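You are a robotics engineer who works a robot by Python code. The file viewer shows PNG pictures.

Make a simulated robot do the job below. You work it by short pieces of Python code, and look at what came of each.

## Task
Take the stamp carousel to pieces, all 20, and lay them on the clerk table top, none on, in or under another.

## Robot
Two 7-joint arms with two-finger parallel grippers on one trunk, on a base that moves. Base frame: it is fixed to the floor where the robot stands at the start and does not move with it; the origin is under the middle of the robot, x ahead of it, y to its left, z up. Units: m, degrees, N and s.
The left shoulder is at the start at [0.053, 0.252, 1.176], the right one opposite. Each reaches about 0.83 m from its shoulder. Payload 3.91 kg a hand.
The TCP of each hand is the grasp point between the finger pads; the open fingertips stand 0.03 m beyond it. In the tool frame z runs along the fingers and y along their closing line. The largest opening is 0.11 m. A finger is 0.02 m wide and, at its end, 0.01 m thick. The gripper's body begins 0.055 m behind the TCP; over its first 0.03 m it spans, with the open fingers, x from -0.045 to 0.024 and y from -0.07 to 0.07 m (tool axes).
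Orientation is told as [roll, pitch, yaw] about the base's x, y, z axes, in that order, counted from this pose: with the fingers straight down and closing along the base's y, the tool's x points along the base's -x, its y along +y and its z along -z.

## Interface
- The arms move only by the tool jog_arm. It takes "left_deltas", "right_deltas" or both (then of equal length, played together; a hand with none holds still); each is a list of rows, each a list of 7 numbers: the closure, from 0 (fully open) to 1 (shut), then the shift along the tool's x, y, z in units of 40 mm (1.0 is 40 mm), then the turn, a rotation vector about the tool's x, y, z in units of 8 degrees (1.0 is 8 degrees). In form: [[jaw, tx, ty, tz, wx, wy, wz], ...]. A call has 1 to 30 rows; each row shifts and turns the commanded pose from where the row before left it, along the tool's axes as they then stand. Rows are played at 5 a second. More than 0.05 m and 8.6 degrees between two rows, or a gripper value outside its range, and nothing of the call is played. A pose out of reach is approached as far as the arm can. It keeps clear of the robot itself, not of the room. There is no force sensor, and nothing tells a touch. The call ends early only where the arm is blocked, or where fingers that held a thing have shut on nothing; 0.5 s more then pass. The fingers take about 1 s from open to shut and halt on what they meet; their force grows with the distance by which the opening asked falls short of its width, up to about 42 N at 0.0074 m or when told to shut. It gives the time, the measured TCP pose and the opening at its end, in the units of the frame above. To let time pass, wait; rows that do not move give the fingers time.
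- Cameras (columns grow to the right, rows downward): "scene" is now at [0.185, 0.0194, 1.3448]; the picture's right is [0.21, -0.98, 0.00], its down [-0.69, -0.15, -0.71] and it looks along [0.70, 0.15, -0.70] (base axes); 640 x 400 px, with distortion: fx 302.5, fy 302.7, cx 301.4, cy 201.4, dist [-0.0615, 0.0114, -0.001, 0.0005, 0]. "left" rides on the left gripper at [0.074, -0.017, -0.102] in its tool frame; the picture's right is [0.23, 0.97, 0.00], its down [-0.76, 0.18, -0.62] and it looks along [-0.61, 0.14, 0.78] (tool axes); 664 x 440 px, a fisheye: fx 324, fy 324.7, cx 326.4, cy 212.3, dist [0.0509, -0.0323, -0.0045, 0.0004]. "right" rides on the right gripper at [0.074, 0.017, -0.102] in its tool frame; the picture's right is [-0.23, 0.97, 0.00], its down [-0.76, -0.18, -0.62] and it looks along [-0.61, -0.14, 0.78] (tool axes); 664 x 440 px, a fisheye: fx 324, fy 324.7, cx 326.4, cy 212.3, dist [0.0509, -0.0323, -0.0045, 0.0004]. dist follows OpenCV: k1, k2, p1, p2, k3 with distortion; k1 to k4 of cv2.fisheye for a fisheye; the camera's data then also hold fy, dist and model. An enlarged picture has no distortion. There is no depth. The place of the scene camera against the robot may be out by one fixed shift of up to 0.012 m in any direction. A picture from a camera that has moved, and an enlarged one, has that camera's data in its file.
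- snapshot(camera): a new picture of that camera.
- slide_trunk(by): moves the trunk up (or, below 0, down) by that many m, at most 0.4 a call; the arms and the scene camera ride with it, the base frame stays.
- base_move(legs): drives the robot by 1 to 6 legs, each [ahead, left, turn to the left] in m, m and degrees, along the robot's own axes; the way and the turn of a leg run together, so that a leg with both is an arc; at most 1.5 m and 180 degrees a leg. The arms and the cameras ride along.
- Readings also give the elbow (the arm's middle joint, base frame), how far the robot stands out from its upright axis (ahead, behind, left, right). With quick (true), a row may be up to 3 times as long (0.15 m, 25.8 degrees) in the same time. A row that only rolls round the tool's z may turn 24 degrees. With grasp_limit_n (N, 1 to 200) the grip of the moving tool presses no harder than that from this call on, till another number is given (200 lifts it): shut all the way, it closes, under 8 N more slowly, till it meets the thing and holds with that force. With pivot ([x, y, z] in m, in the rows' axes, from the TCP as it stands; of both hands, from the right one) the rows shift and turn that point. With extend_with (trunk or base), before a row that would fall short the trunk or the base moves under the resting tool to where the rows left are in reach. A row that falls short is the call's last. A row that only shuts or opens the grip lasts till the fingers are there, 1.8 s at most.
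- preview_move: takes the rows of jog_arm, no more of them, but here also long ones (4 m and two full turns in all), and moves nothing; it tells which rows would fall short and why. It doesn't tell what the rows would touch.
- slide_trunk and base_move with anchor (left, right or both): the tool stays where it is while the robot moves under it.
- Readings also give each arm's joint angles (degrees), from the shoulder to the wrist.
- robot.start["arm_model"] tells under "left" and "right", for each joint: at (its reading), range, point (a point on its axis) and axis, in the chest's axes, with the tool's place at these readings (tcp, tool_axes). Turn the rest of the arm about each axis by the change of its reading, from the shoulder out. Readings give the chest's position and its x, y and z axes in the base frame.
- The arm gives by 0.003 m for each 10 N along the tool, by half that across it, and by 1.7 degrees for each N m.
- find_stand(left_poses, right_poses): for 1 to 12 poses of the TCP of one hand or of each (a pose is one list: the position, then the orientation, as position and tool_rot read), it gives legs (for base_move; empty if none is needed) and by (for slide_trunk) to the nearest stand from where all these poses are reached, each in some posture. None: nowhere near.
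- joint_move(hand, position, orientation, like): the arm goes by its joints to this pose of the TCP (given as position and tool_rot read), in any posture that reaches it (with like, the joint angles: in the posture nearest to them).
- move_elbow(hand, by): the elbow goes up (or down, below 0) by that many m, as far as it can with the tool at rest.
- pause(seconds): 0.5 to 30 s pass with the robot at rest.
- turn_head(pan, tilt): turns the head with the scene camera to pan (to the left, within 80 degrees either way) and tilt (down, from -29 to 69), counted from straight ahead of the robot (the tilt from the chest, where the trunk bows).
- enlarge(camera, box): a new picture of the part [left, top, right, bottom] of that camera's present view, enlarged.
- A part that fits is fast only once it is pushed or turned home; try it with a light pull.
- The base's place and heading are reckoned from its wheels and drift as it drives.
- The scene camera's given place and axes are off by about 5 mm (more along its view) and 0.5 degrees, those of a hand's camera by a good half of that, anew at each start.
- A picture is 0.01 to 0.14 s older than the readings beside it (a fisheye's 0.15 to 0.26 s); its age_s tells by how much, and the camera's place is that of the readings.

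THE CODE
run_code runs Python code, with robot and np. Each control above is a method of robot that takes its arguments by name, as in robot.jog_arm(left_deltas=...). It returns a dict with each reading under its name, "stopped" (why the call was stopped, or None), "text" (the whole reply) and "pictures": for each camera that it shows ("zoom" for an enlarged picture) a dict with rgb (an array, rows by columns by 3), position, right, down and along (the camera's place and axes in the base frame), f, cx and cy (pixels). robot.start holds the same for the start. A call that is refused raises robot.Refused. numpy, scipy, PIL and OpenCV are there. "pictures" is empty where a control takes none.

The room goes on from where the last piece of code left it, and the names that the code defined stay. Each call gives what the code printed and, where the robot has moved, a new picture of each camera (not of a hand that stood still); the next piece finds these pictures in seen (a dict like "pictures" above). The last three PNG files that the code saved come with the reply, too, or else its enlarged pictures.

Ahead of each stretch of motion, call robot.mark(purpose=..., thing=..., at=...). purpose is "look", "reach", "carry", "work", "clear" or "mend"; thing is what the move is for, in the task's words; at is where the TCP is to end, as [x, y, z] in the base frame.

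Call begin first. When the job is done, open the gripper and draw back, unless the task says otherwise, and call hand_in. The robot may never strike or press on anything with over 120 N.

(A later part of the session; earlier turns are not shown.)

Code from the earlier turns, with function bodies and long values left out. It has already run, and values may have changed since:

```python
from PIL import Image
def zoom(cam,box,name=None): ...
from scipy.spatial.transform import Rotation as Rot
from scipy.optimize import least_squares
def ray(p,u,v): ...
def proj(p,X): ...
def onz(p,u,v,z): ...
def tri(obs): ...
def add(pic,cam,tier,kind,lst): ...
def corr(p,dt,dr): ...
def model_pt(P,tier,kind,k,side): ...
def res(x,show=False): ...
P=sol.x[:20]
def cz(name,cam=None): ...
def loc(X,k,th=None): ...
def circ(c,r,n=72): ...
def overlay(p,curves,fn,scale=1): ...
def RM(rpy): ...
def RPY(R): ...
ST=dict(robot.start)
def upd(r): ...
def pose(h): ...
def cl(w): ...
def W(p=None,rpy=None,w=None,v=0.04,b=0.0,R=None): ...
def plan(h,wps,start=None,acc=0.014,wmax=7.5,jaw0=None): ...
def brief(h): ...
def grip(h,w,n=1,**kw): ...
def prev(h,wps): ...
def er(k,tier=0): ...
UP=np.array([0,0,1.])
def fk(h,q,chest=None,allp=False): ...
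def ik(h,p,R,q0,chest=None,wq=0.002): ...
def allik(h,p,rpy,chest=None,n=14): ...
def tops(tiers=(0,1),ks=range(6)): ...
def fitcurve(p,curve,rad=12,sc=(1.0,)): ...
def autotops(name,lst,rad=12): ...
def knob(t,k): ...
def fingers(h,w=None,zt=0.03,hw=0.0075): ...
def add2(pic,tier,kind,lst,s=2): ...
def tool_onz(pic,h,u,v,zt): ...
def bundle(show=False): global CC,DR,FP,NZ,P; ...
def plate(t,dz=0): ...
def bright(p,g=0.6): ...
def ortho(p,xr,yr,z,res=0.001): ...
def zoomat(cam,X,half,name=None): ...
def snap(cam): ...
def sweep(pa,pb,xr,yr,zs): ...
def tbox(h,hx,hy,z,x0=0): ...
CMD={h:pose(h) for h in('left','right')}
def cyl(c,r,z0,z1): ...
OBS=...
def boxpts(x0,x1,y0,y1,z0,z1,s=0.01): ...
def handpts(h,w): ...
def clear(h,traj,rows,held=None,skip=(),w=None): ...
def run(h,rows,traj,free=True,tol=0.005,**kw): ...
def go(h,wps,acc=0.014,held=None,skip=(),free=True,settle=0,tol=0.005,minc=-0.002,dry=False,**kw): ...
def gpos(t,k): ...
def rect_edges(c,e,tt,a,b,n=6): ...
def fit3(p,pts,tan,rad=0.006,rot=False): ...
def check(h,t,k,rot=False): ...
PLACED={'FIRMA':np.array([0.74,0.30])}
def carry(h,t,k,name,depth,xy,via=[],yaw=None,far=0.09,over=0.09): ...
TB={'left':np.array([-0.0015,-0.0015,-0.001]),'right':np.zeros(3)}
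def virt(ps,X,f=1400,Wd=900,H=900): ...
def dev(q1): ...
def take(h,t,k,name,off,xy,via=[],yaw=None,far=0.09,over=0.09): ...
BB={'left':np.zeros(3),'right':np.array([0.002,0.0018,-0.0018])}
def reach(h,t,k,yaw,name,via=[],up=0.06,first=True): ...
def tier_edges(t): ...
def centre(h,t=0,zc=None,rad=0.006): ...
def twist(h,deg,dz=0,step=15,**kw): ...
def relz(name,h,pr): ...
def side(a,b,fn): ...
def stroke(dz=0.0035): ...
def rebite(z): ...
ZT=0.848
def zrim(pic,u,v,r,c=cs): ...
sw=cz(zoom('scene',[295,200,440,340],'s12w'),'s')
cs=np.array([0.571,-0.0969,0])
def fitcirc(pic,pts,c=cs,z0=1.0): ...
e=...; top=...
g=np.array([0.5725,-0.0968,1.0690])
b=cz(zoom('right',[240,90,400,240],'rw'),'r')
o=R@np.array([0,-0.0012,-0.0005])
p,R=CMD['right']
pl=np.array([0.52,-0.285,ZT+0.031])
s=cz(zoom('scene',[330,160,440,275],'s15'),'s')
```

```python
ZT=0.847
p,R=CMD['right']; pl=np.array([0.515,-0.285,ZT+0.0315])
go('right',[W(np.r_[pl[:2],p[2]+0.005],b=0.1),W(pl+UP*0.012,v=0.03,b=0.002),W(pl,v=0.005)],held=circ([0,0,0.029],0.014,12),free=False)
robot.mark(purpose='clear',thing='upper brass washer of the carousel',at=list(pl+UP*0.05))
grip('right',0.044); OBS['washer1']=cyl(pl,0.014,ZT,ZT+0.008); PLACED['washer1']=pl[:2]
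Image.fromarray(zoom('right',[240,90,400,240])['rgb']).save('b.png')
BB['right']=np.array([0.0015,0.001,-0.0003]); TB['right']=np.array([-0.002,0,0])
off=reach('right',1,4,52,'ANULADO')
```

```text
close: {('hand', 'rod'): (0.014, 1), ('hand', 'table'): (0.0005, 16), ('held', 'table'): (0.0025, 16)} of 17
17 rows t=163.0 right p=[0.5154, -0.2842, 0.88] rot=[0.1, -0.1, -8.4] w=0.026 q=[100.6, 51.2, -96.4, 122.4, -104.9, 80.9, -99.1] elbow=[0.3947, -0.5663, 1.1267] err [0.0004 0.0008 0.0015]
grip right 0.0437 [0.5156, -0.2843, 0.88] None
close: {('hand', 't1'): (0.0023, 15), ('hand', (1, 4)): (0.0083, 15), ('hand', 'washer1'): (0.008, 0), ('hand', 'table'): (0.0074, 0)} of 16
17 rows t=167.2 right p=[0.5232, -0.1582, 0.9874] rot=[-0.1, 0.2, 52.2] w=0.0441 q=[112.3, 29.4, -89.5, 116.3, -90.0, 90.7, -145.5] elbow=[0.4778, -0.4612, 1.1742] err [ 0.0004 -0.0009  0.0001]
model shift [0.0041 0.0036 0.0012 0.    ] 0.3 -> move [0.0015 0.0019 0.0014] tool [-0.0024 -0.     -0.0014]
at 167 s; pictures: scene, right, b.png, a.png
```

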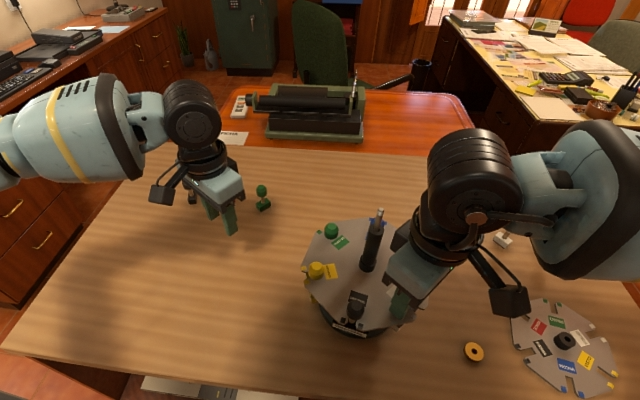

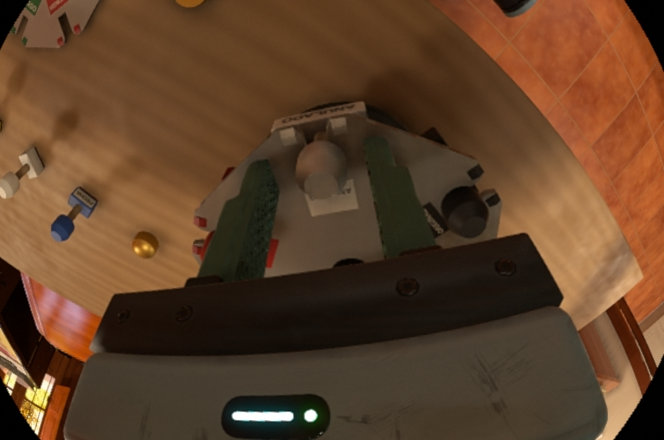

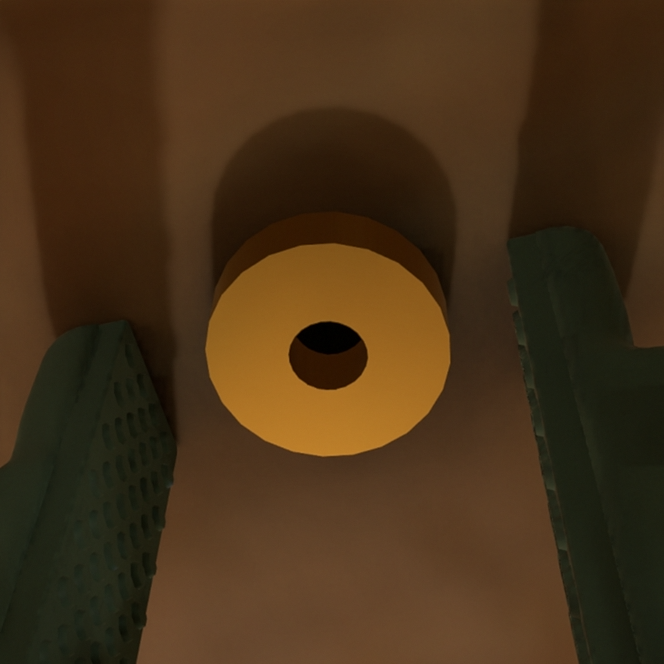

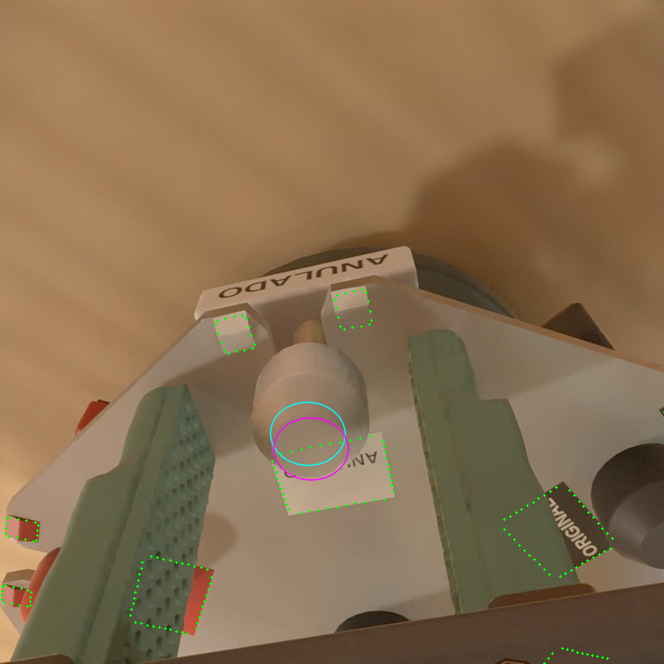

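```python
ZP=0.9122
take('right',1,4,'ANULADO',off*0.7,[0.675,-0.505],yaw=0,far=0.07,over=0.075)
```

```text
2 rows t=168.9 right p=[0.5239, -0.1559, 0.988] rot=[-0.1, 0.2, 52.0] w=0.0217 q=[112.4, 29.1, -89.4, 115.9, -89.9, 90.8, -145.5] elbow=[0.475, -0.4629, 1.1753] err [-0.      0.0002 -0.0002]
close: {('hand', 't1'): (0.0087, 0), ('held', 't1'): (0.0058, 3), ('held', 'table'): (0.0027, 19)} of 20
20 rows t=173.3 right p=[0.6751, -0.5053, 0.9246] rot=[0.0, 0.0, 0.2] w=0.0217 q=[105.5, 56.2, -89.6, 76.8, -92.5, 83.7, -159.7] elbow=[0.3802, -0.5831, 1.1526] err [ 0.0001 -0.0003 -0.0006]
grip right 0.0436 [0.6751, -0.5053, 0.9245] None
at 174 s; pictures: scene, right, 311_zoom.png
```

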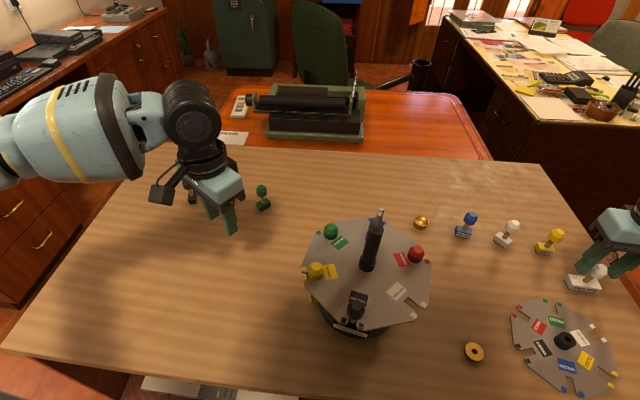

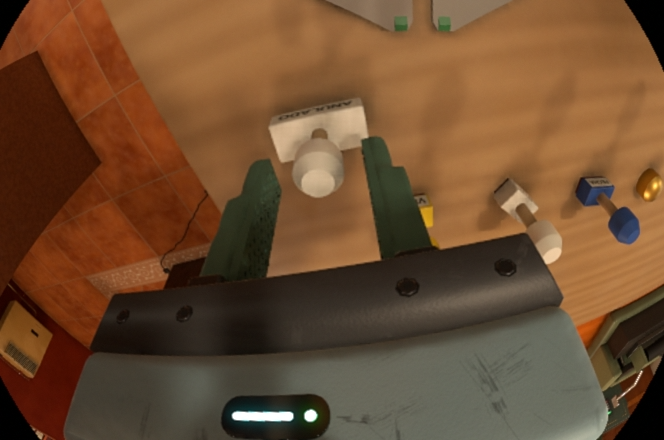

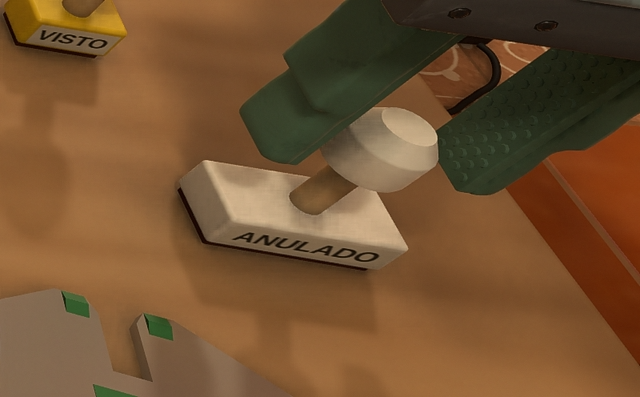

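```python
ZP=0.9116
off=reach('right',1,3,-8,'ORIGINAL',via=[W([0.50,-0.25,1.045],[0,0,-6],b=0.08)],up=0.055)
```

```text
close: {('hand', 't1'): (0.0023, 19), ('hand', (1, 3)): (0.0092, 17), ('hand', 'ANULADO'): (0.01, 0)} of 20
21 rows t=178.1 right p=[0.4946, -0.0865, 0.9875] rot=[-0.3, 0.2, -7.7] w=0.0436 q=[114.7, 17.1, -91.5, 113.6, -88.5, 88.6, -76.1] elbow=[0.5002, -0.3963, 1.1885] err [ 0.0002 -0.0007  0.0002]
model shift [ 0.0037 -0.0012  0.0008  0.    ] 0.27 -> move [ 0.0006 -0.0012  0.0009] tool [-0.0007 -0.0012 -0.0009]
at 178 s; pictures: scene, right, a.png
```

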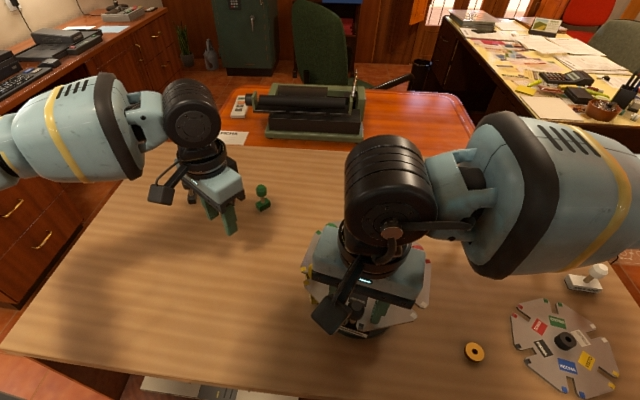

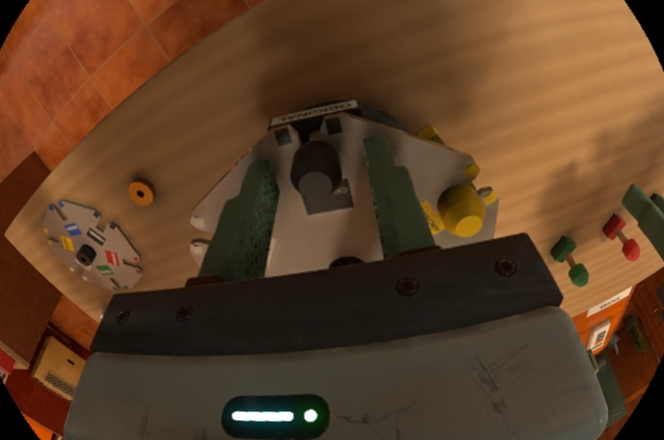

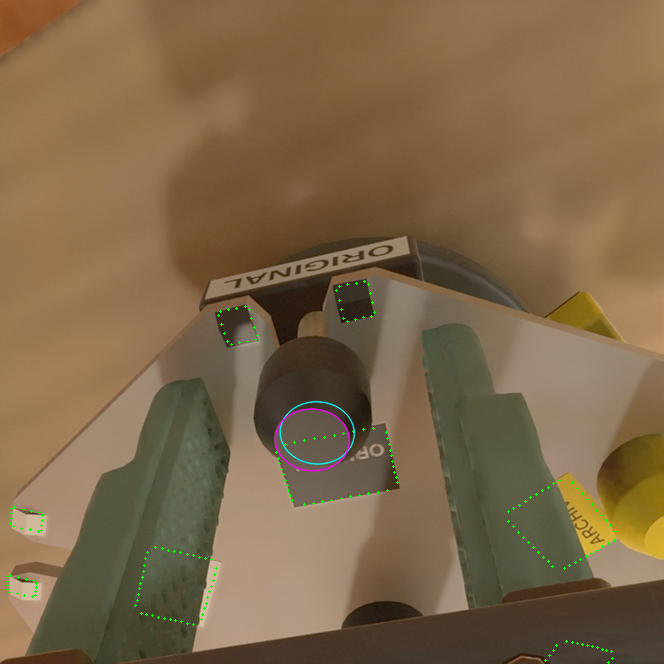

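```python
take('right',1,3,'ORIGINAL',off,[0.68,-0.415],via=[W([0.47,-0.26,1.0],b=0.08)],far=0.065,over=0.075)
Rt=RM([0,0,-68])@Rot.from_rotvec([0,np.radians(20),0]).as_matrix()
kb=knob(1,5)+np.array([0.0012,-0.0008,0.0008]); tip=kb-UP*0.0155; g=tip-Rt@[0,0,0.0305]
print(g-kb)
p,R=CMD['right']
wp=[W(p+UP*0.09,b=0.055),W(g+UP*0.055,R=Rt,w=0.044,b=0.04),W(g+UP*0.015,v=0.025,b=0.002),W(g,v=0.008)]
go('right',wp,dry=True)
```

```text
1 rows t=179.8 right p=[0.4948, -0.0853, 0.988] rot=[-0.3, 0.2, -8.1] w=0.0215 q=[114.7, 17.1, -91.4, 113.6, -88.4, 88.6, -75.7] elbow=[0.5002, -0.3963, 1.1885] err [0.0004 0.0007 0.0007]
close: {('hand', 't1'): (0.0079, 0), ('held', 't1'): (0.0056, 1), ('held', 'table'): (0.002, 21)} of 22
22 rows t=184.4 right p=[0.6805, -0.4143, 0.9247] rot=[-0.2, 0.2, -8.1] w=0.0215 q=[107.7, 49.2, -93.0, 82.4, -92.3, 83.0, -138.7] elbow=[0.4108, -0.5596, 1.1555] err [0.0005 0.0007 0.001 ]
grip right 0.0438 [0.6793, -0.4154, 0.9212] None
[ 0.0039 -0.0097  0.0132]
close: {('hand', 't1'): (0.002, 16), ('hand', (1, 5)): (0.0085, 16), ('hand', 'ORIGINAL'): (0.0099, 0)} of 17
every row is in reach 0.002
at 185 s; pictures: scene, right, 323_zoom.png
```

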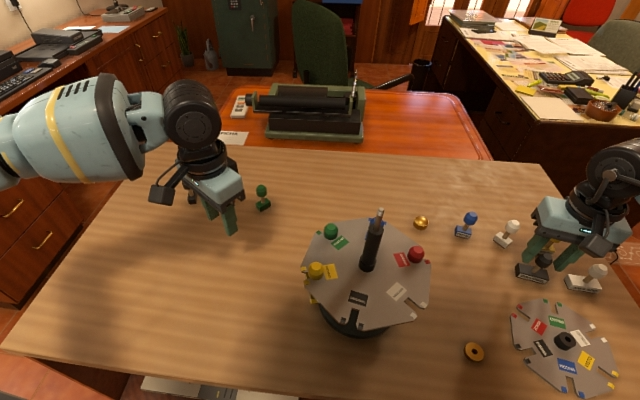

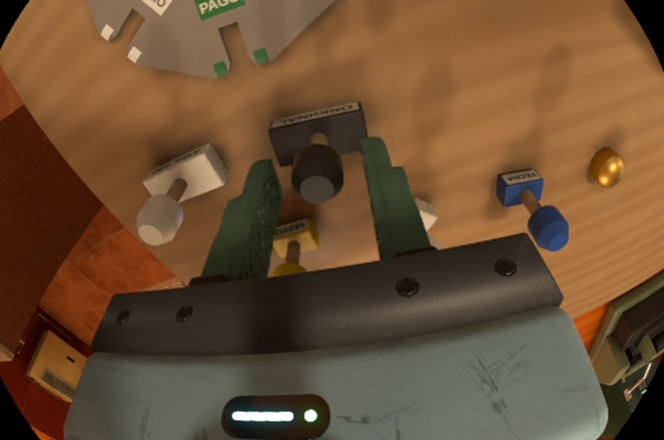

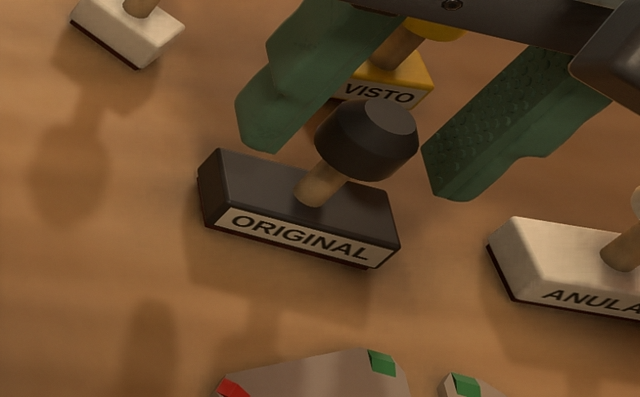

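```python
robot.mark(purpose='reach',thing='URGENTE stamp',at=list(g))
go('right',wp,settle=1)
off=check('right',1,5); off=off-UP*0.013+(g-kb); print(off)
```

```text
close: {('hand', 't1'): (0.002, 16), ('hand', (1, 5)): (0.0085, 16), ('hand', 'ORIGINAL'): (0.0099, 0)} of 17
18 rows t=188.8 right p=[0.6043, -0.1815, 0.9869] rot=[0.2, 20.1, -68.3] w=0.0438 q=[111.3, 36.7, -89.9, 98.8, -75.6, 76.6, -51.8] elbow=[0.4568, -0.4991, 1.1705] err [ 0.0005  0.0003 -0.0016]
model shift [ 0.0016  0.0016 -0.0005  0.    ] 0.36 -> move [-0.004   0.0118  0.0001] tool [0.0118 0.0006 0.0042]
[-0.0001  0.0021  0.0003]
at 189 s; pictures: scene, right, a.png
```

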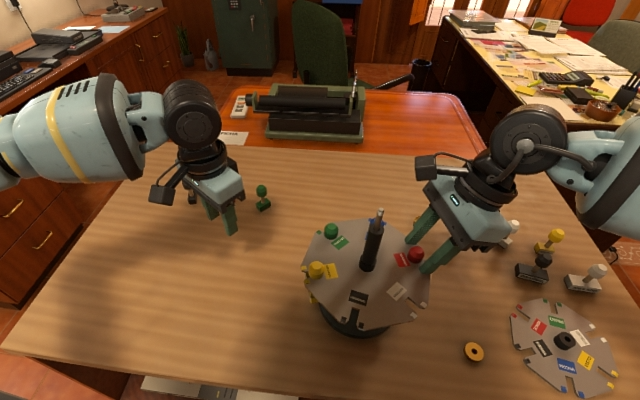

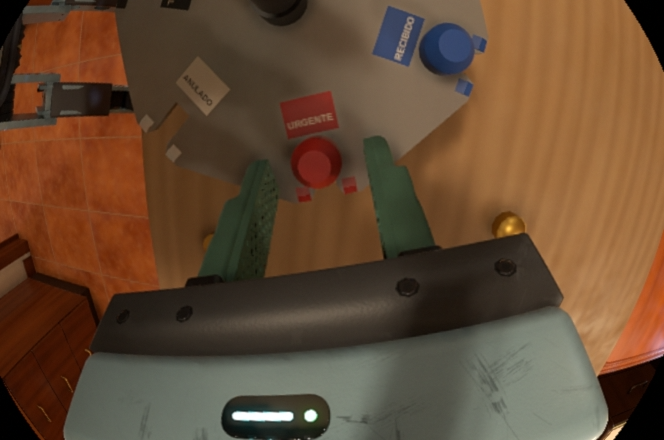

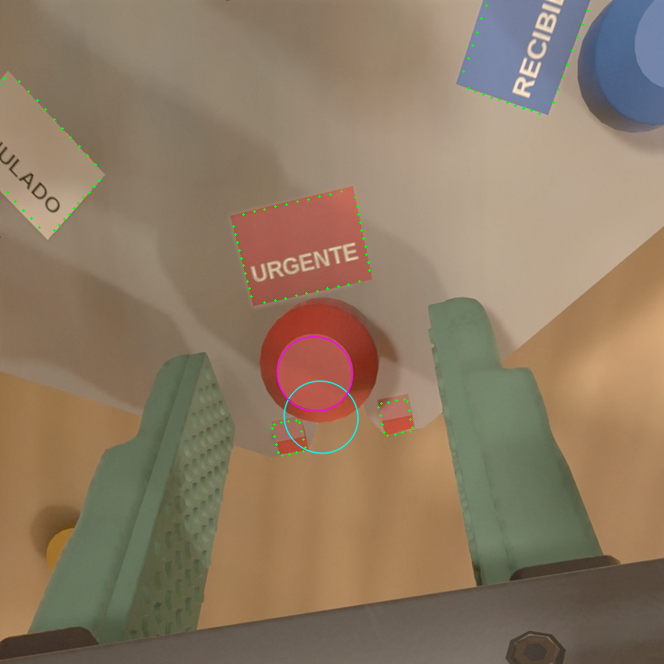

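```python
grip('right',0,grasp_limit_n=18); assert 0.019<ST['right_grip_width']<0.026
p,R=CMD['right']; rel=g-kb-off; xy=np.array([0.675,-0.315]); pl=np.r_[xy,ZP]+rel
robot.mark(purpose='carry',thing='URGENTE stamp',at=list(pl)); OBS.pop((1,5))
e=er(5,1); tt=np.cross(UP,e); held=np.array([R.T@(-rel+a*0.011*e+b*0.028*tt-UP*z) for a in(-1,1) for b in(-1,0,1) for z in(0.044,0.0625)])
q=p+UP*0.009
go('right',[W(q,v=0.008,b=0.003),W(q+e*0.032,v=0.012,b=0.002),W(pl+UP*0.075,b=0.05),W(pl+UP*0.012,v=0.03,b=0.002),W(pl,v=0.005)],held=held,free=False)
assert 0.019<ST['right_grip_width']<0.026
zoomat('scene',pl-UP*0.05,35); zoom('right',[240,50,400,240])
```

```text
grip right 0.0215 [0.6041, -0.1816, 0.987] None
close: {('hand', 't1'): (0.0068, 0), ('held', 't1'): (0.0056, 4), ('held', 'table'): (0.0021, 13)} of 14
14 rows t=193.6 right p=[0.6782, -0.3266, 0.9246] rot=[0.1, 20.2, -68.3] w=0.0215 q=[104.7, 43.1, -89.7, 76.2, -74.3, 80.0, -81.5] elbow=[0.4291, -0.5292, 1.1403] err [-0.0008  0.0002  0.0001]
at 194 s; pictures: scene, right, 335_zoom.png, 336_zoom.png
```

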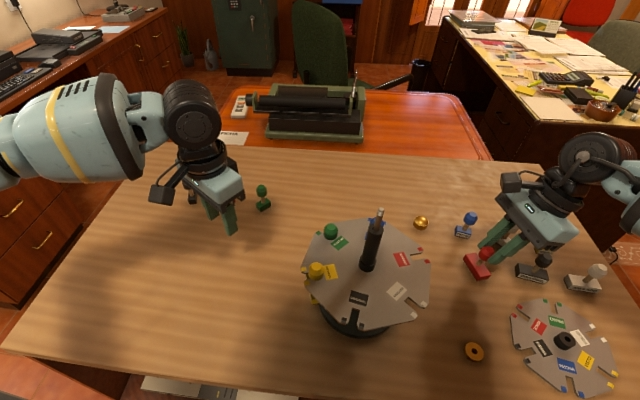

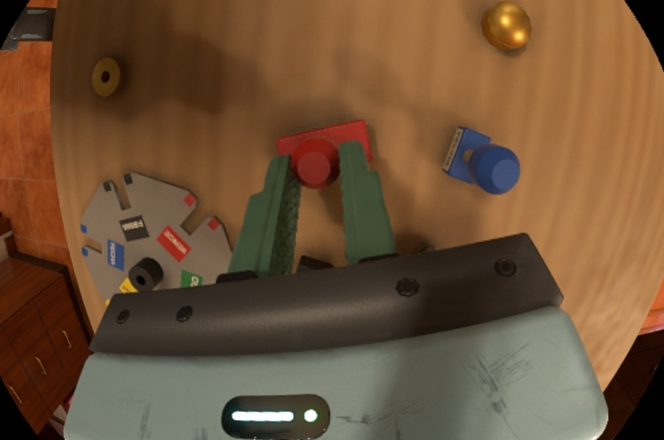

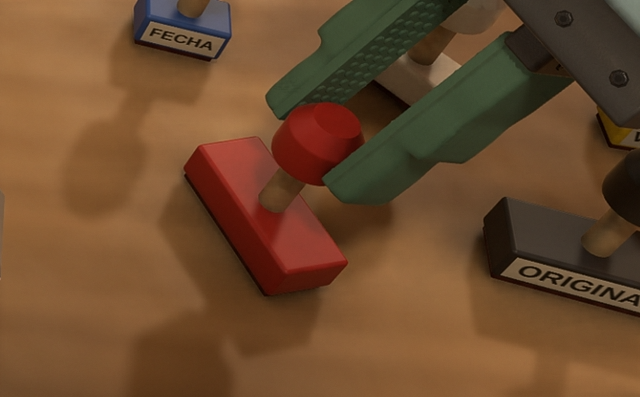

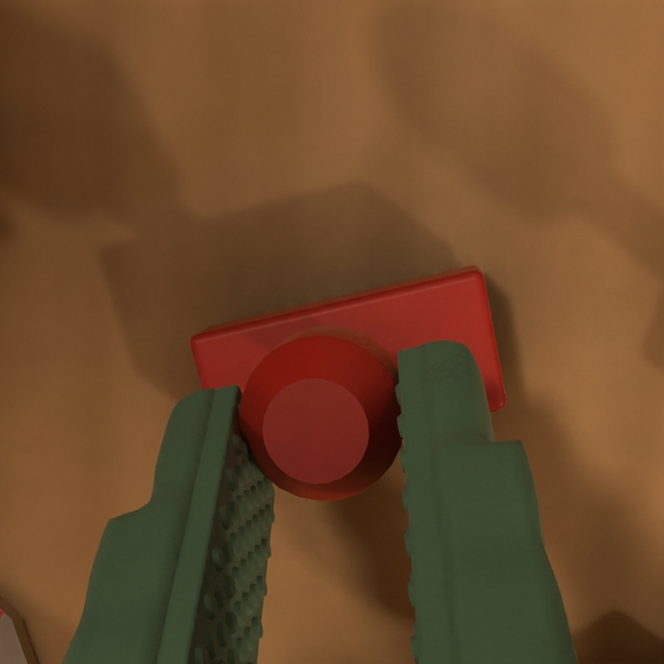

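```python
p,R=CMD['right']
robot.mark(purpose='clear',thing='URGENTE stamp',at=list(p+[0,-0.02,0.06]))
grip('right',0.044); OBS['URGENTE']=cyl(xy,0.012,ZT,ZT+0.064); PLACED['URGENTE']=xy
go('right',[W(p+[0,-0.02,0.06],v=0.02)])
BB['left']=np.array([0,0.001,0])
p,R=CMD['left']
off=reach('left',1,2,-68,'ARCHIVO',first=False,up=0.065)
```

```text
grip right 0.0438 [0.6789, -0.3272, 0.9222] None
close: {('hand', 'URGENTE'): (0.0077, 1)} of 5
5 rows t=195.7 right p=[0.6798, -0.3453, 0.9835] rot=[0.1, 20.3, -68.1] w=0.0438 q=[109.5, 45.6, -87.3, 77.0, -72.3, 86.7, -81.2] elbow=[0.4254, -0.5397, 1.1619] err [ 0.0008  0.0015 -0.001 ]
close: {('hand', 't1'): (0.0036, 11), ('hand', (1, 2)): (0.0061, 9)} of 12
13 rows t=198.4 left p=[0.5394, -0.0259, 0.9877] rot=[0.0, 0.0, -67.8] w=0.0439 q=[111.9, 22.5, -88.7, 109.2, 89.7, -91.2, 19.1] elbow=[0.4957, 0.2799, 1.1727] err [ 0.0004 -0.0003 -0.0009]
model shift [ 0.0009 -0.0004 -0.0025  0.    ] 0.24 -> move [ 0.0019  0.0009 -0.0027] tool [0.0001 0.0021 0.0027]
at 198 s; pictures: scene, right, left, a.png
```

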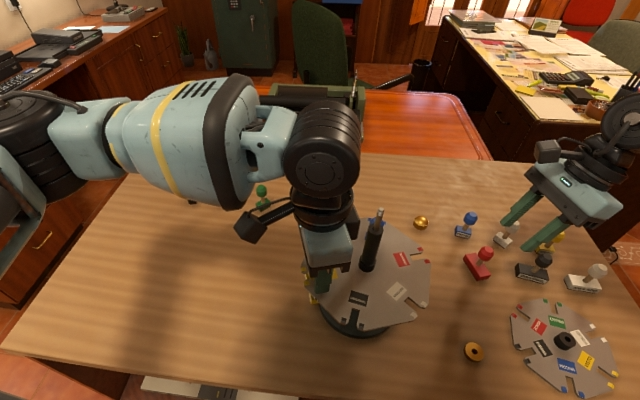

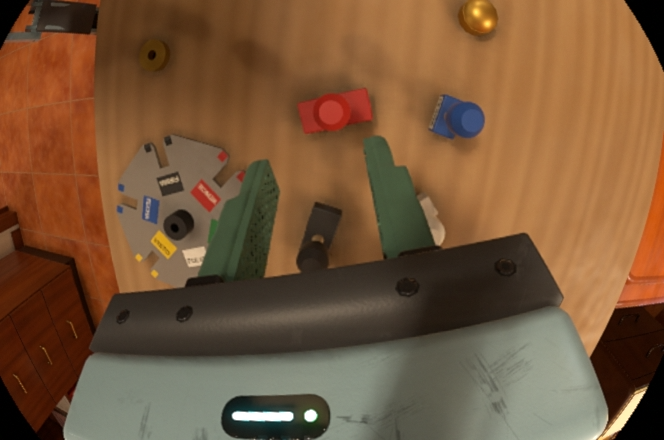

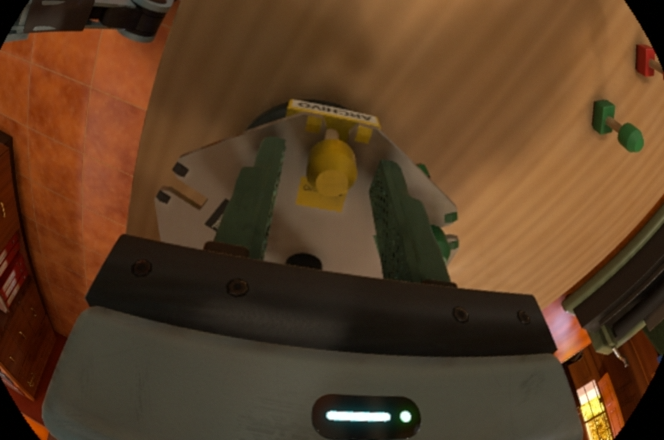

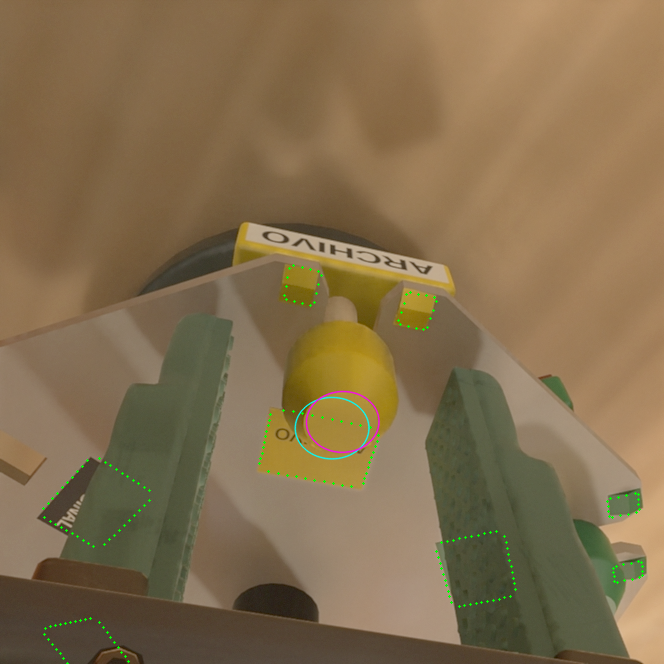

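```python
take('left',1,2,'ARCHIVO',off*0.85,[0.655,0.32],far=0.07,over=0.075)
Image.fromarray(robot.snapshot(camera='left')['pictures']['left']['rgb']).save('b.png')
BB['left']=np.array([0,0.001,-0.0015])
off=reach('left',1,1,-128,'ES COPIA',up=0.055)
```

```text
2 rows t=200.3 left p=[0.5407, -0.0242, 0.9864] rot=[-0.1, -0.1, -67.8] w=0.022 q=[111.6, 22.7, -88.7, 109.0, 89.5, -91.0, 18.7] elbow=[0.4931, 0.2848, 1.1725] err [0.     0.0007 0.0003]
close: {('hand', 't1'): (0.0067, 0), ('held', 't1'): (0.0078, 1), ('held', 'table'): (0.0021, 18)} of 19
19 rows t=204.6 left p=[0.6557, 0.3196, 0.9253] rot=[-0.1, -0.1, -67.8] w=0.022 q=[104.8, 57.8, -89.0, 87.1, 86.3, -84.2, -38.1] elbow=[0.3759, 0.4453, 1.1459] err [ 0.0007 -0.0004  0.0007]
grip left 0.044 [0.6557, 0.3195, 0.9253] None
close: {('hand', 't1'): (0.0021, 16), ('hand', (1, 1)): (0.0057, 16), ('hand', 'ARCHIVO'): (0.01, 1)} of 17
18 rows t=208.8 left p=[0.6152, -0.0358, 0.9876] rot=[-0.1, -0.3, -128.1] w=0.044 q=[111.2, 17.4, -88.0, 90.6, 88.9, -91.6, -54.7] elbow=[0.5013, 0.2501, 1.1725] err [-0.0006 -0.0005  0.0005]
model shift [ 0.0001  0.0003 -0.0008  0.    ] 0.28 -> move [ 0.0034  0.     -0.0008] tool [0.0021 0.0026 0.0008]
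at 209 s; pictures: scene, left, b.png, a.png
```

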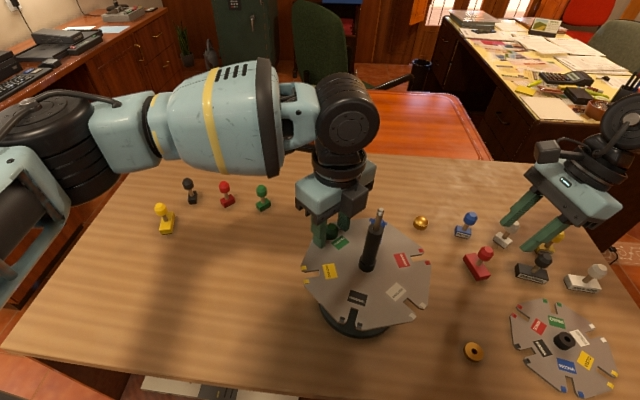

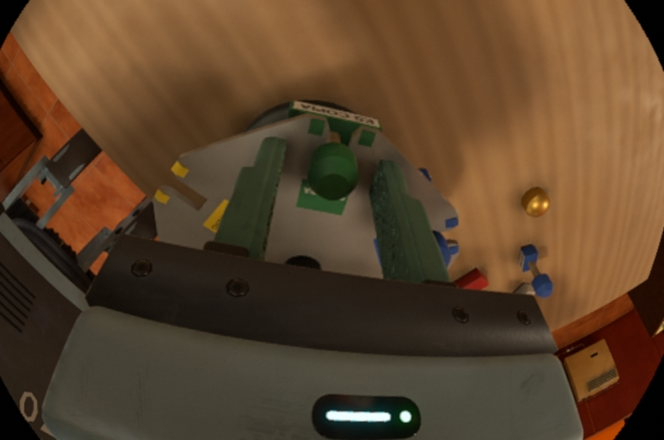

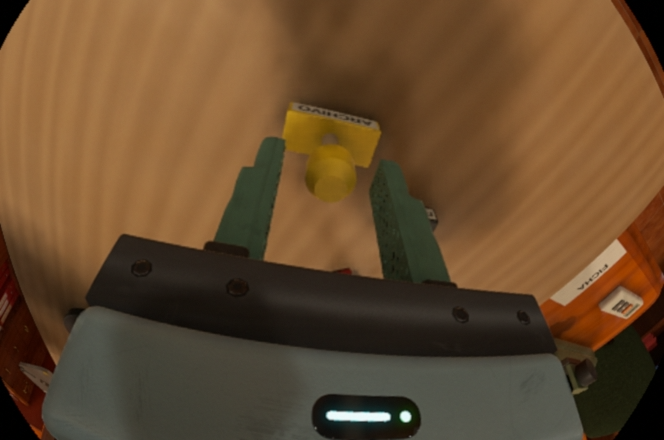

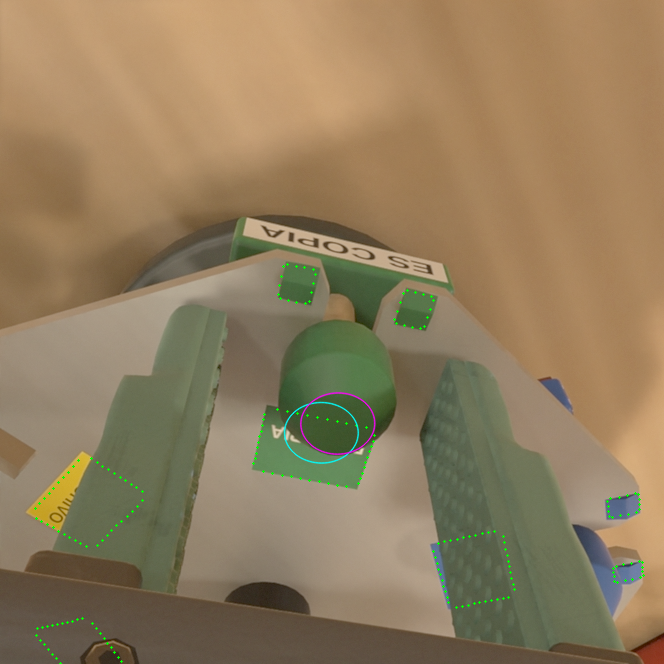

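```python
take('left',1,1,'ES COPIA',off*0.8,[0.66,0.225],far=0.07,over=0.075)
TB['left']=np.array([-0.0005,-0.0003,-0.001]); BB['left']=np.array([0.0003,0.001,-0.0015])
g=gpos(1,0); p,R=CMD['left']
prev('left',[W(p+UP*0.09),W(g+UP*0.06+[0.02,0.07,0],[0,0,-180]),W(g+UP*0.06,[0,0,-188]),W(g),W(g+UP*0.009+er(0,1)*0.06),W([0.71,0.0,1.0],[0,0,-170]),W([0.665,0.13,0.925],[0,0,-128])])
```

```text
2 rows t=210.5 left p=[0.6185, -0.0343, 0.9861] rot=[0.2, 0.0, -128.1] w=0.0218 q=[111.2, 17.3, -88.1, 90.4, 88.6, -91.4, -54.9] elbow=[0.5013, 0.2501, 1.1725] err [ 0.0001  0.0011 -0.0004]
close: {('hand', 't1'): (0.007, 0), ('held', 't1'): (0.0076, 3), ('held', 'table'): (0.0021, 15)} of 16
16 rows t=214.1 left p=[0.659, 0.2257, 0.9245] rot=[0.2, 0.1, -128.1] w=0.0218 q=[105.1, 48.9, -89.2, 91.2, 84.8, -85.0, -85.3] elbow=[0.4148, 0.4123, 1.1419] err [-0.001   0.0007 -0.0001]
grip left 0.0437 [0.6591, 0.2257, 0.9245] None
every row is in reach
at 215 s; pictures: scene, left, 363_zoom.png
```

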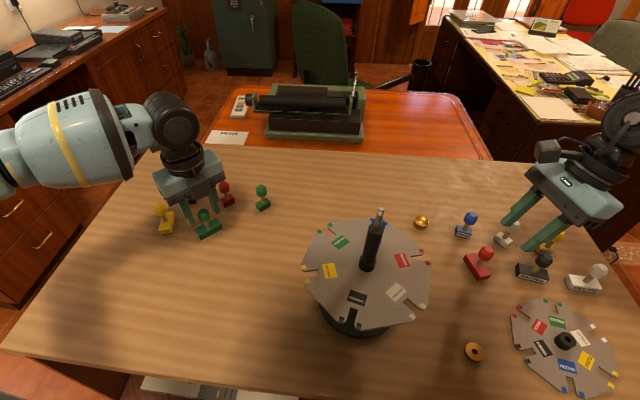

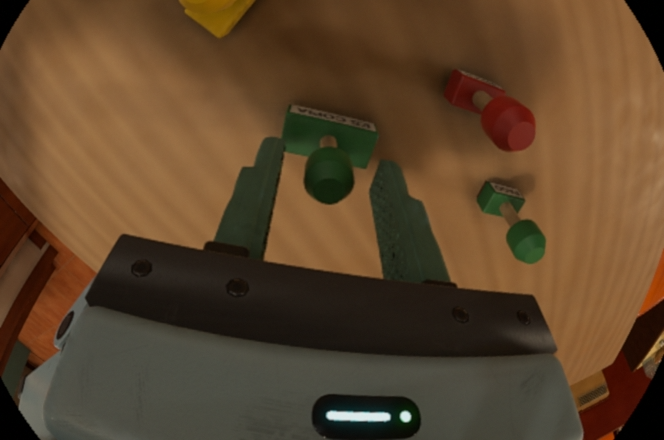

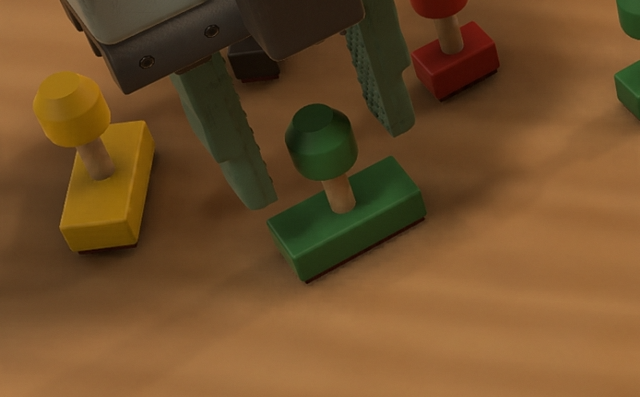

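```python
off=reach('left',1,0,-188,'RECIBIDO',up=0.055)
```

```text
close: {('hand', 't1'): (0.0021, 15), ('hand', (1, 0)): (0.0092, 15), ('hand', 'ES COPIA'): (0.01, 1)} of 16
17 rows t=218.5 left p=[0.6475, -0.1089, 0.9874] rot=[0.0, 0.2, 172.0] w=0.0437 q=[111.8, 3.2, -88.7, 71.8, 88.8, -90.8, -119.2] elbow=[0.5095, 0.1685, 1.1715] err [ 0.0006 -0.0009  0.0003]
model shift [-0.0021 -0.0005  0.002   0.    ] 0.19 -> move [-0.0021 -0.001   0.0022] tool [-0.0019  0.0013 -0.0022]
at 219 s; pictures: scene, left, a.png
```

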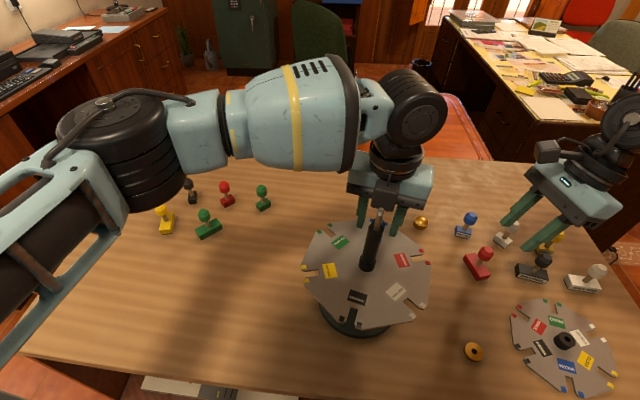

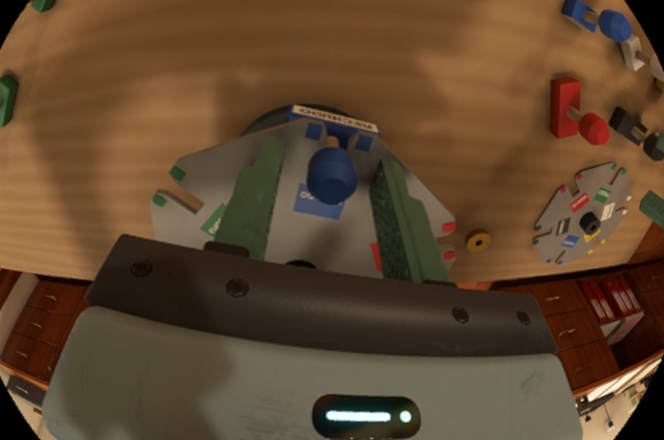

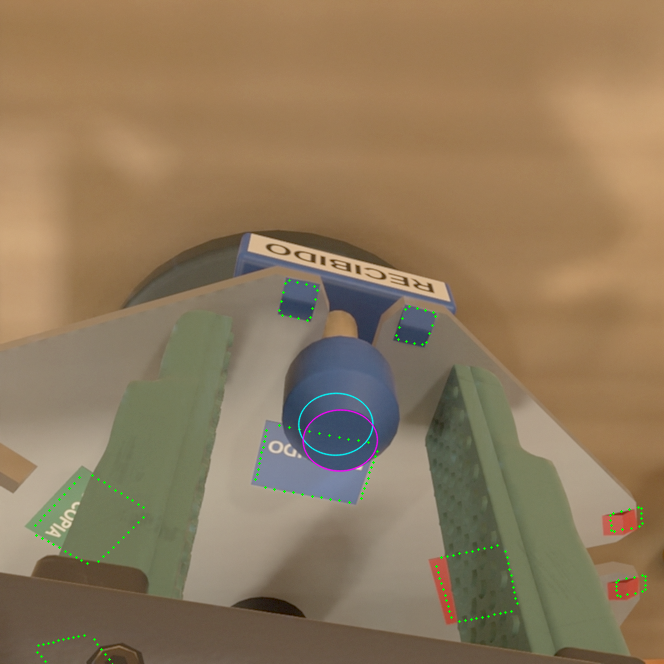

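```python
take('left',1,0,'RECIBIDO',np.array([-0.003,-0.0009,0]),[0.665,0.13],via=[W([0.70,0.03,1.0],[0,0,-150],b=0.06)],yaw=-128,far=0.065,over=0.075)
```

```text
2 rows t=220.2 left p=[0.6431, -0.1101, 0.9883] rot=[0.0, 0.3, 172.0] w=0.0218 q=[111.8, 3.2, -88.6, 72.4, 88.8, -90.9, -118.6] elbow=[0.5095, 0.1685, 1.1715] err [-0.0009 -0.001   0.0012]
close: {('hand', 't1'): (0.008, 0), ('held', 't1'): (0.0066, 1), ('held', 'table'): (0.0021, 18)} of 19
19 rows t=224.3 left p=[0.6639, 0.1301, 0.9234] rot=[-0.2, -0.2, -128.0] w=0.0217 q=[106.1, 36.9, -90.9, 89.2, 85.1, -85.2, -75.2] elbow=[0.4584, 0.3559, 1.1426] err [-0.0011  0.0001 -0.0012]
grip left 0.0435 [0.6639, 0.13, 0.9233] None
at 225 s; pictures: scene, left, 376_zoom.png
```

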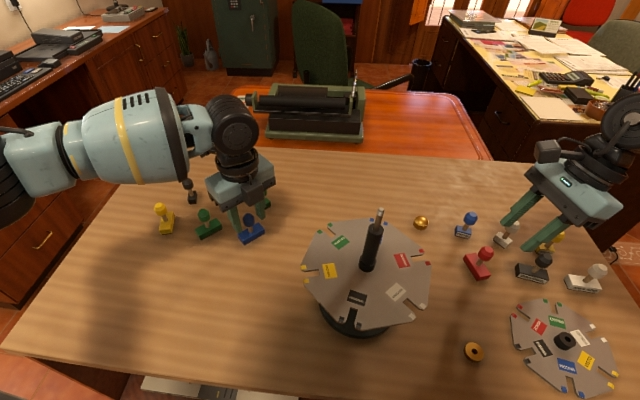

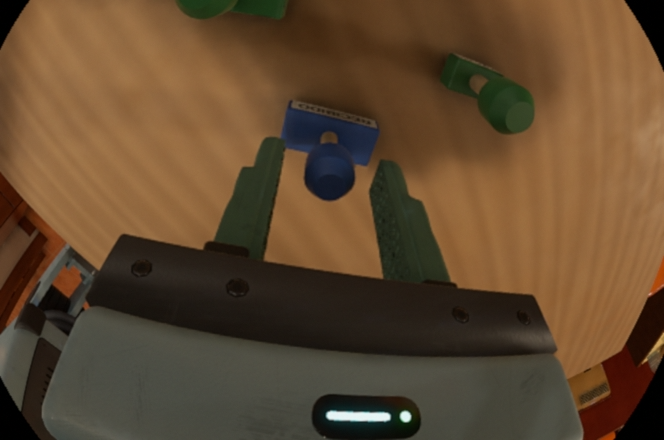

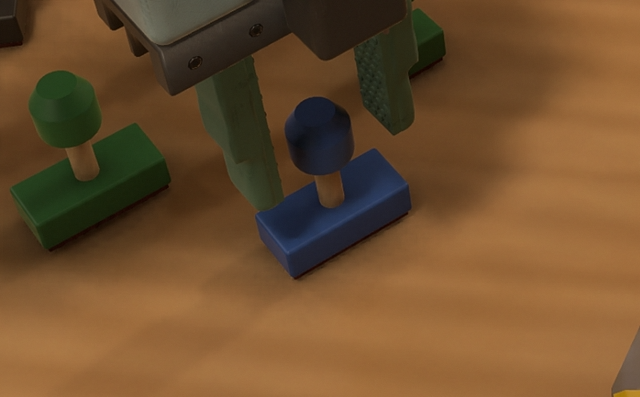

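```python
s=cz(zoom('scene',[345,200,405,280],'s16'),'s')
p,R=CMD['left']; g=np.array([0.5688,-0.0978,1.045])
OBS['post']=cyl(P,0.0102,ZT,1.038); OBS['hub1']=cyl(P,0.0125,0.95,0.969)
robot.mark(purpose='reach',thing='upper sleeve of the carousel',at=list(g))
go('left',[W(p+UP*0.14,b=0.09),W(g+UP*0.095+[0.03,0.08,0],[0,0,-140],b=0.06),W(g+UP*0.095,b=0.03),W(g+UP*0.02,v=0.025,b=0.002),W(g,v=0.008)],settle=1)
b=cz(zoom('left',[240,80,420,260],'lw'),'l'); p,R=pose('left')
overlay(bright(b),fingers('left',w=ST['left_grip_width']+0.0014,hw=0.0095)+[circ(p+R@[0,0,0.007],0.01),circ(p+R@[0,0,-0.034],0.003),circ(p+R@[0,0,0.077],0.01)],'a.png',1.5)
```

```text
close: {('hand', 'post'): (0.0112, 14), ('hand', 'RECIBIDO'): (0.01, 0)} of 18
19 rows t=229.0 left p=[0.5704, -0.0975, 1.0443] rot=[0.0, 0.1, -139.7] w=0.0435 q=[118.7, 9.2, -86.9, 92.3, 96.0, -93.9, -56.2] elbow=[0.5075, 0.2054, 1.2111] err [ 0.0016  0.0003 -0.0007]
at 229 s; pictures: scene, left, a.png
```

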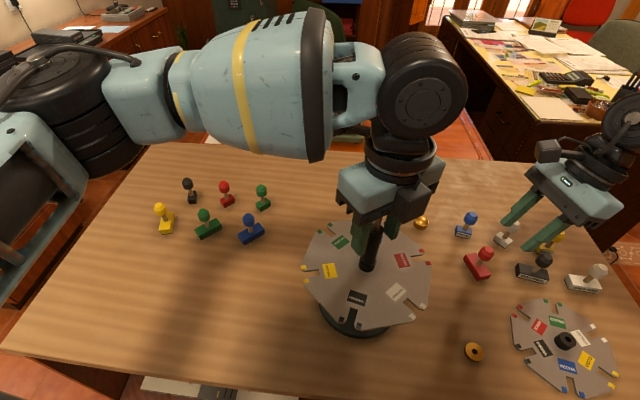

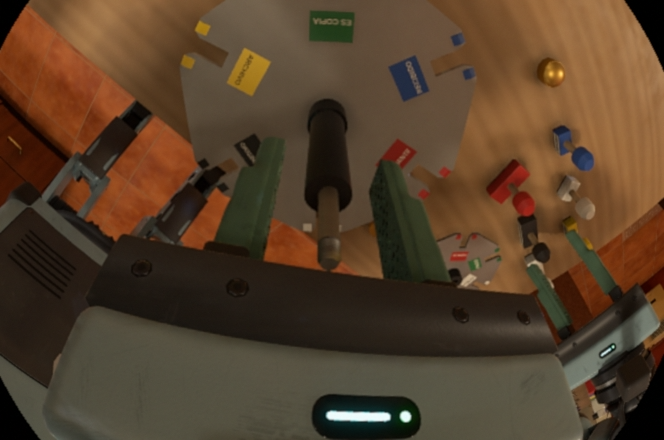

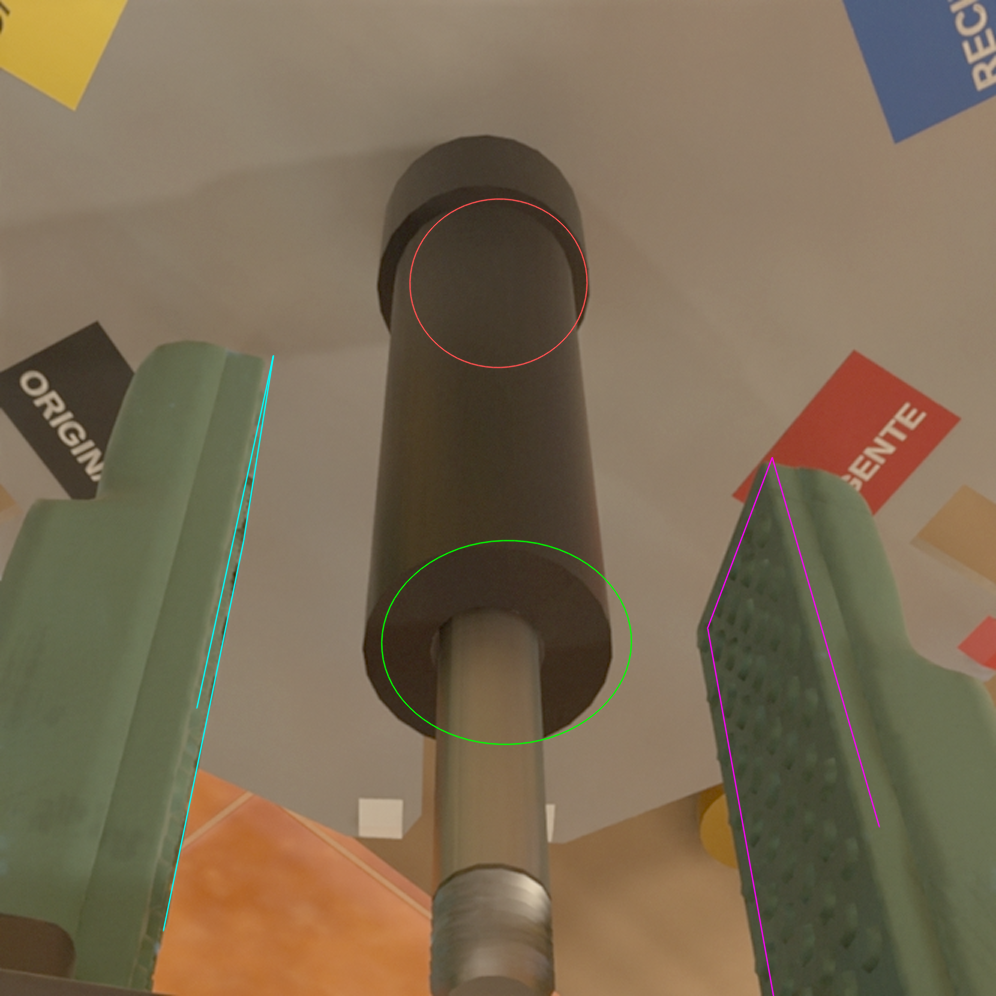

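```python
p,R=CMD['left']; o=R@np.array([-0.0006,-0.0012,0])
run('left',[[cl(0.036)]+list(map(float,R.T@o/0.04))+[0,0,0],[1,0,0,0,0,0,0]],[(p+o,R)],grasp_limit_n=18)
assert 0.016<ST['left_grip_width']<0.022
p,R=CMD['left']; pl=np.array([0.735,0.03,ZT+0.0765])
robot.mark(purpose='carry',thing='upper sleeve of the carousel',at=list(pl))
OBS['post']=cyl(P,0.0102,ZT,0.95)
go('left',[W(p+UP*0.128,v=0.016)],skip=('rod',),acc=0.008)
s=cz(zoom('scene',[310,110,470,290],'s17'),'s'); Image.fromarray(bright(s)['rgb']).resize((1280,794),Image.BICUBIC).save('b.png')
```

```text
2 rows t=230.7 left p=[0.5669, -0.0973, 1.0451] rot=[0.0, 0.1, -139.7] w=0.0182 q=[118.7, 9.2, -86.9, 92.5, 96.0, -93.8, -56.0] elbow=[0.5075, 0.2054, 1.2111] err [-0.001  -0.0001  0.0002]
close: {} of 10
10 rows t=233.2 left p=[0.5689, -0.0969, 1.1731] rot=[0.0, 0.0, -139.7] w=0.0181 q=[132.3, 7.2, -82.5, 83.4, 108.5, -101.7, -60.2] elbow=[0.4867, 0.193, 1.2925] err [0.0012 0.0003 0.0002]
at 233 s; pictures: scene, left, b.png
```

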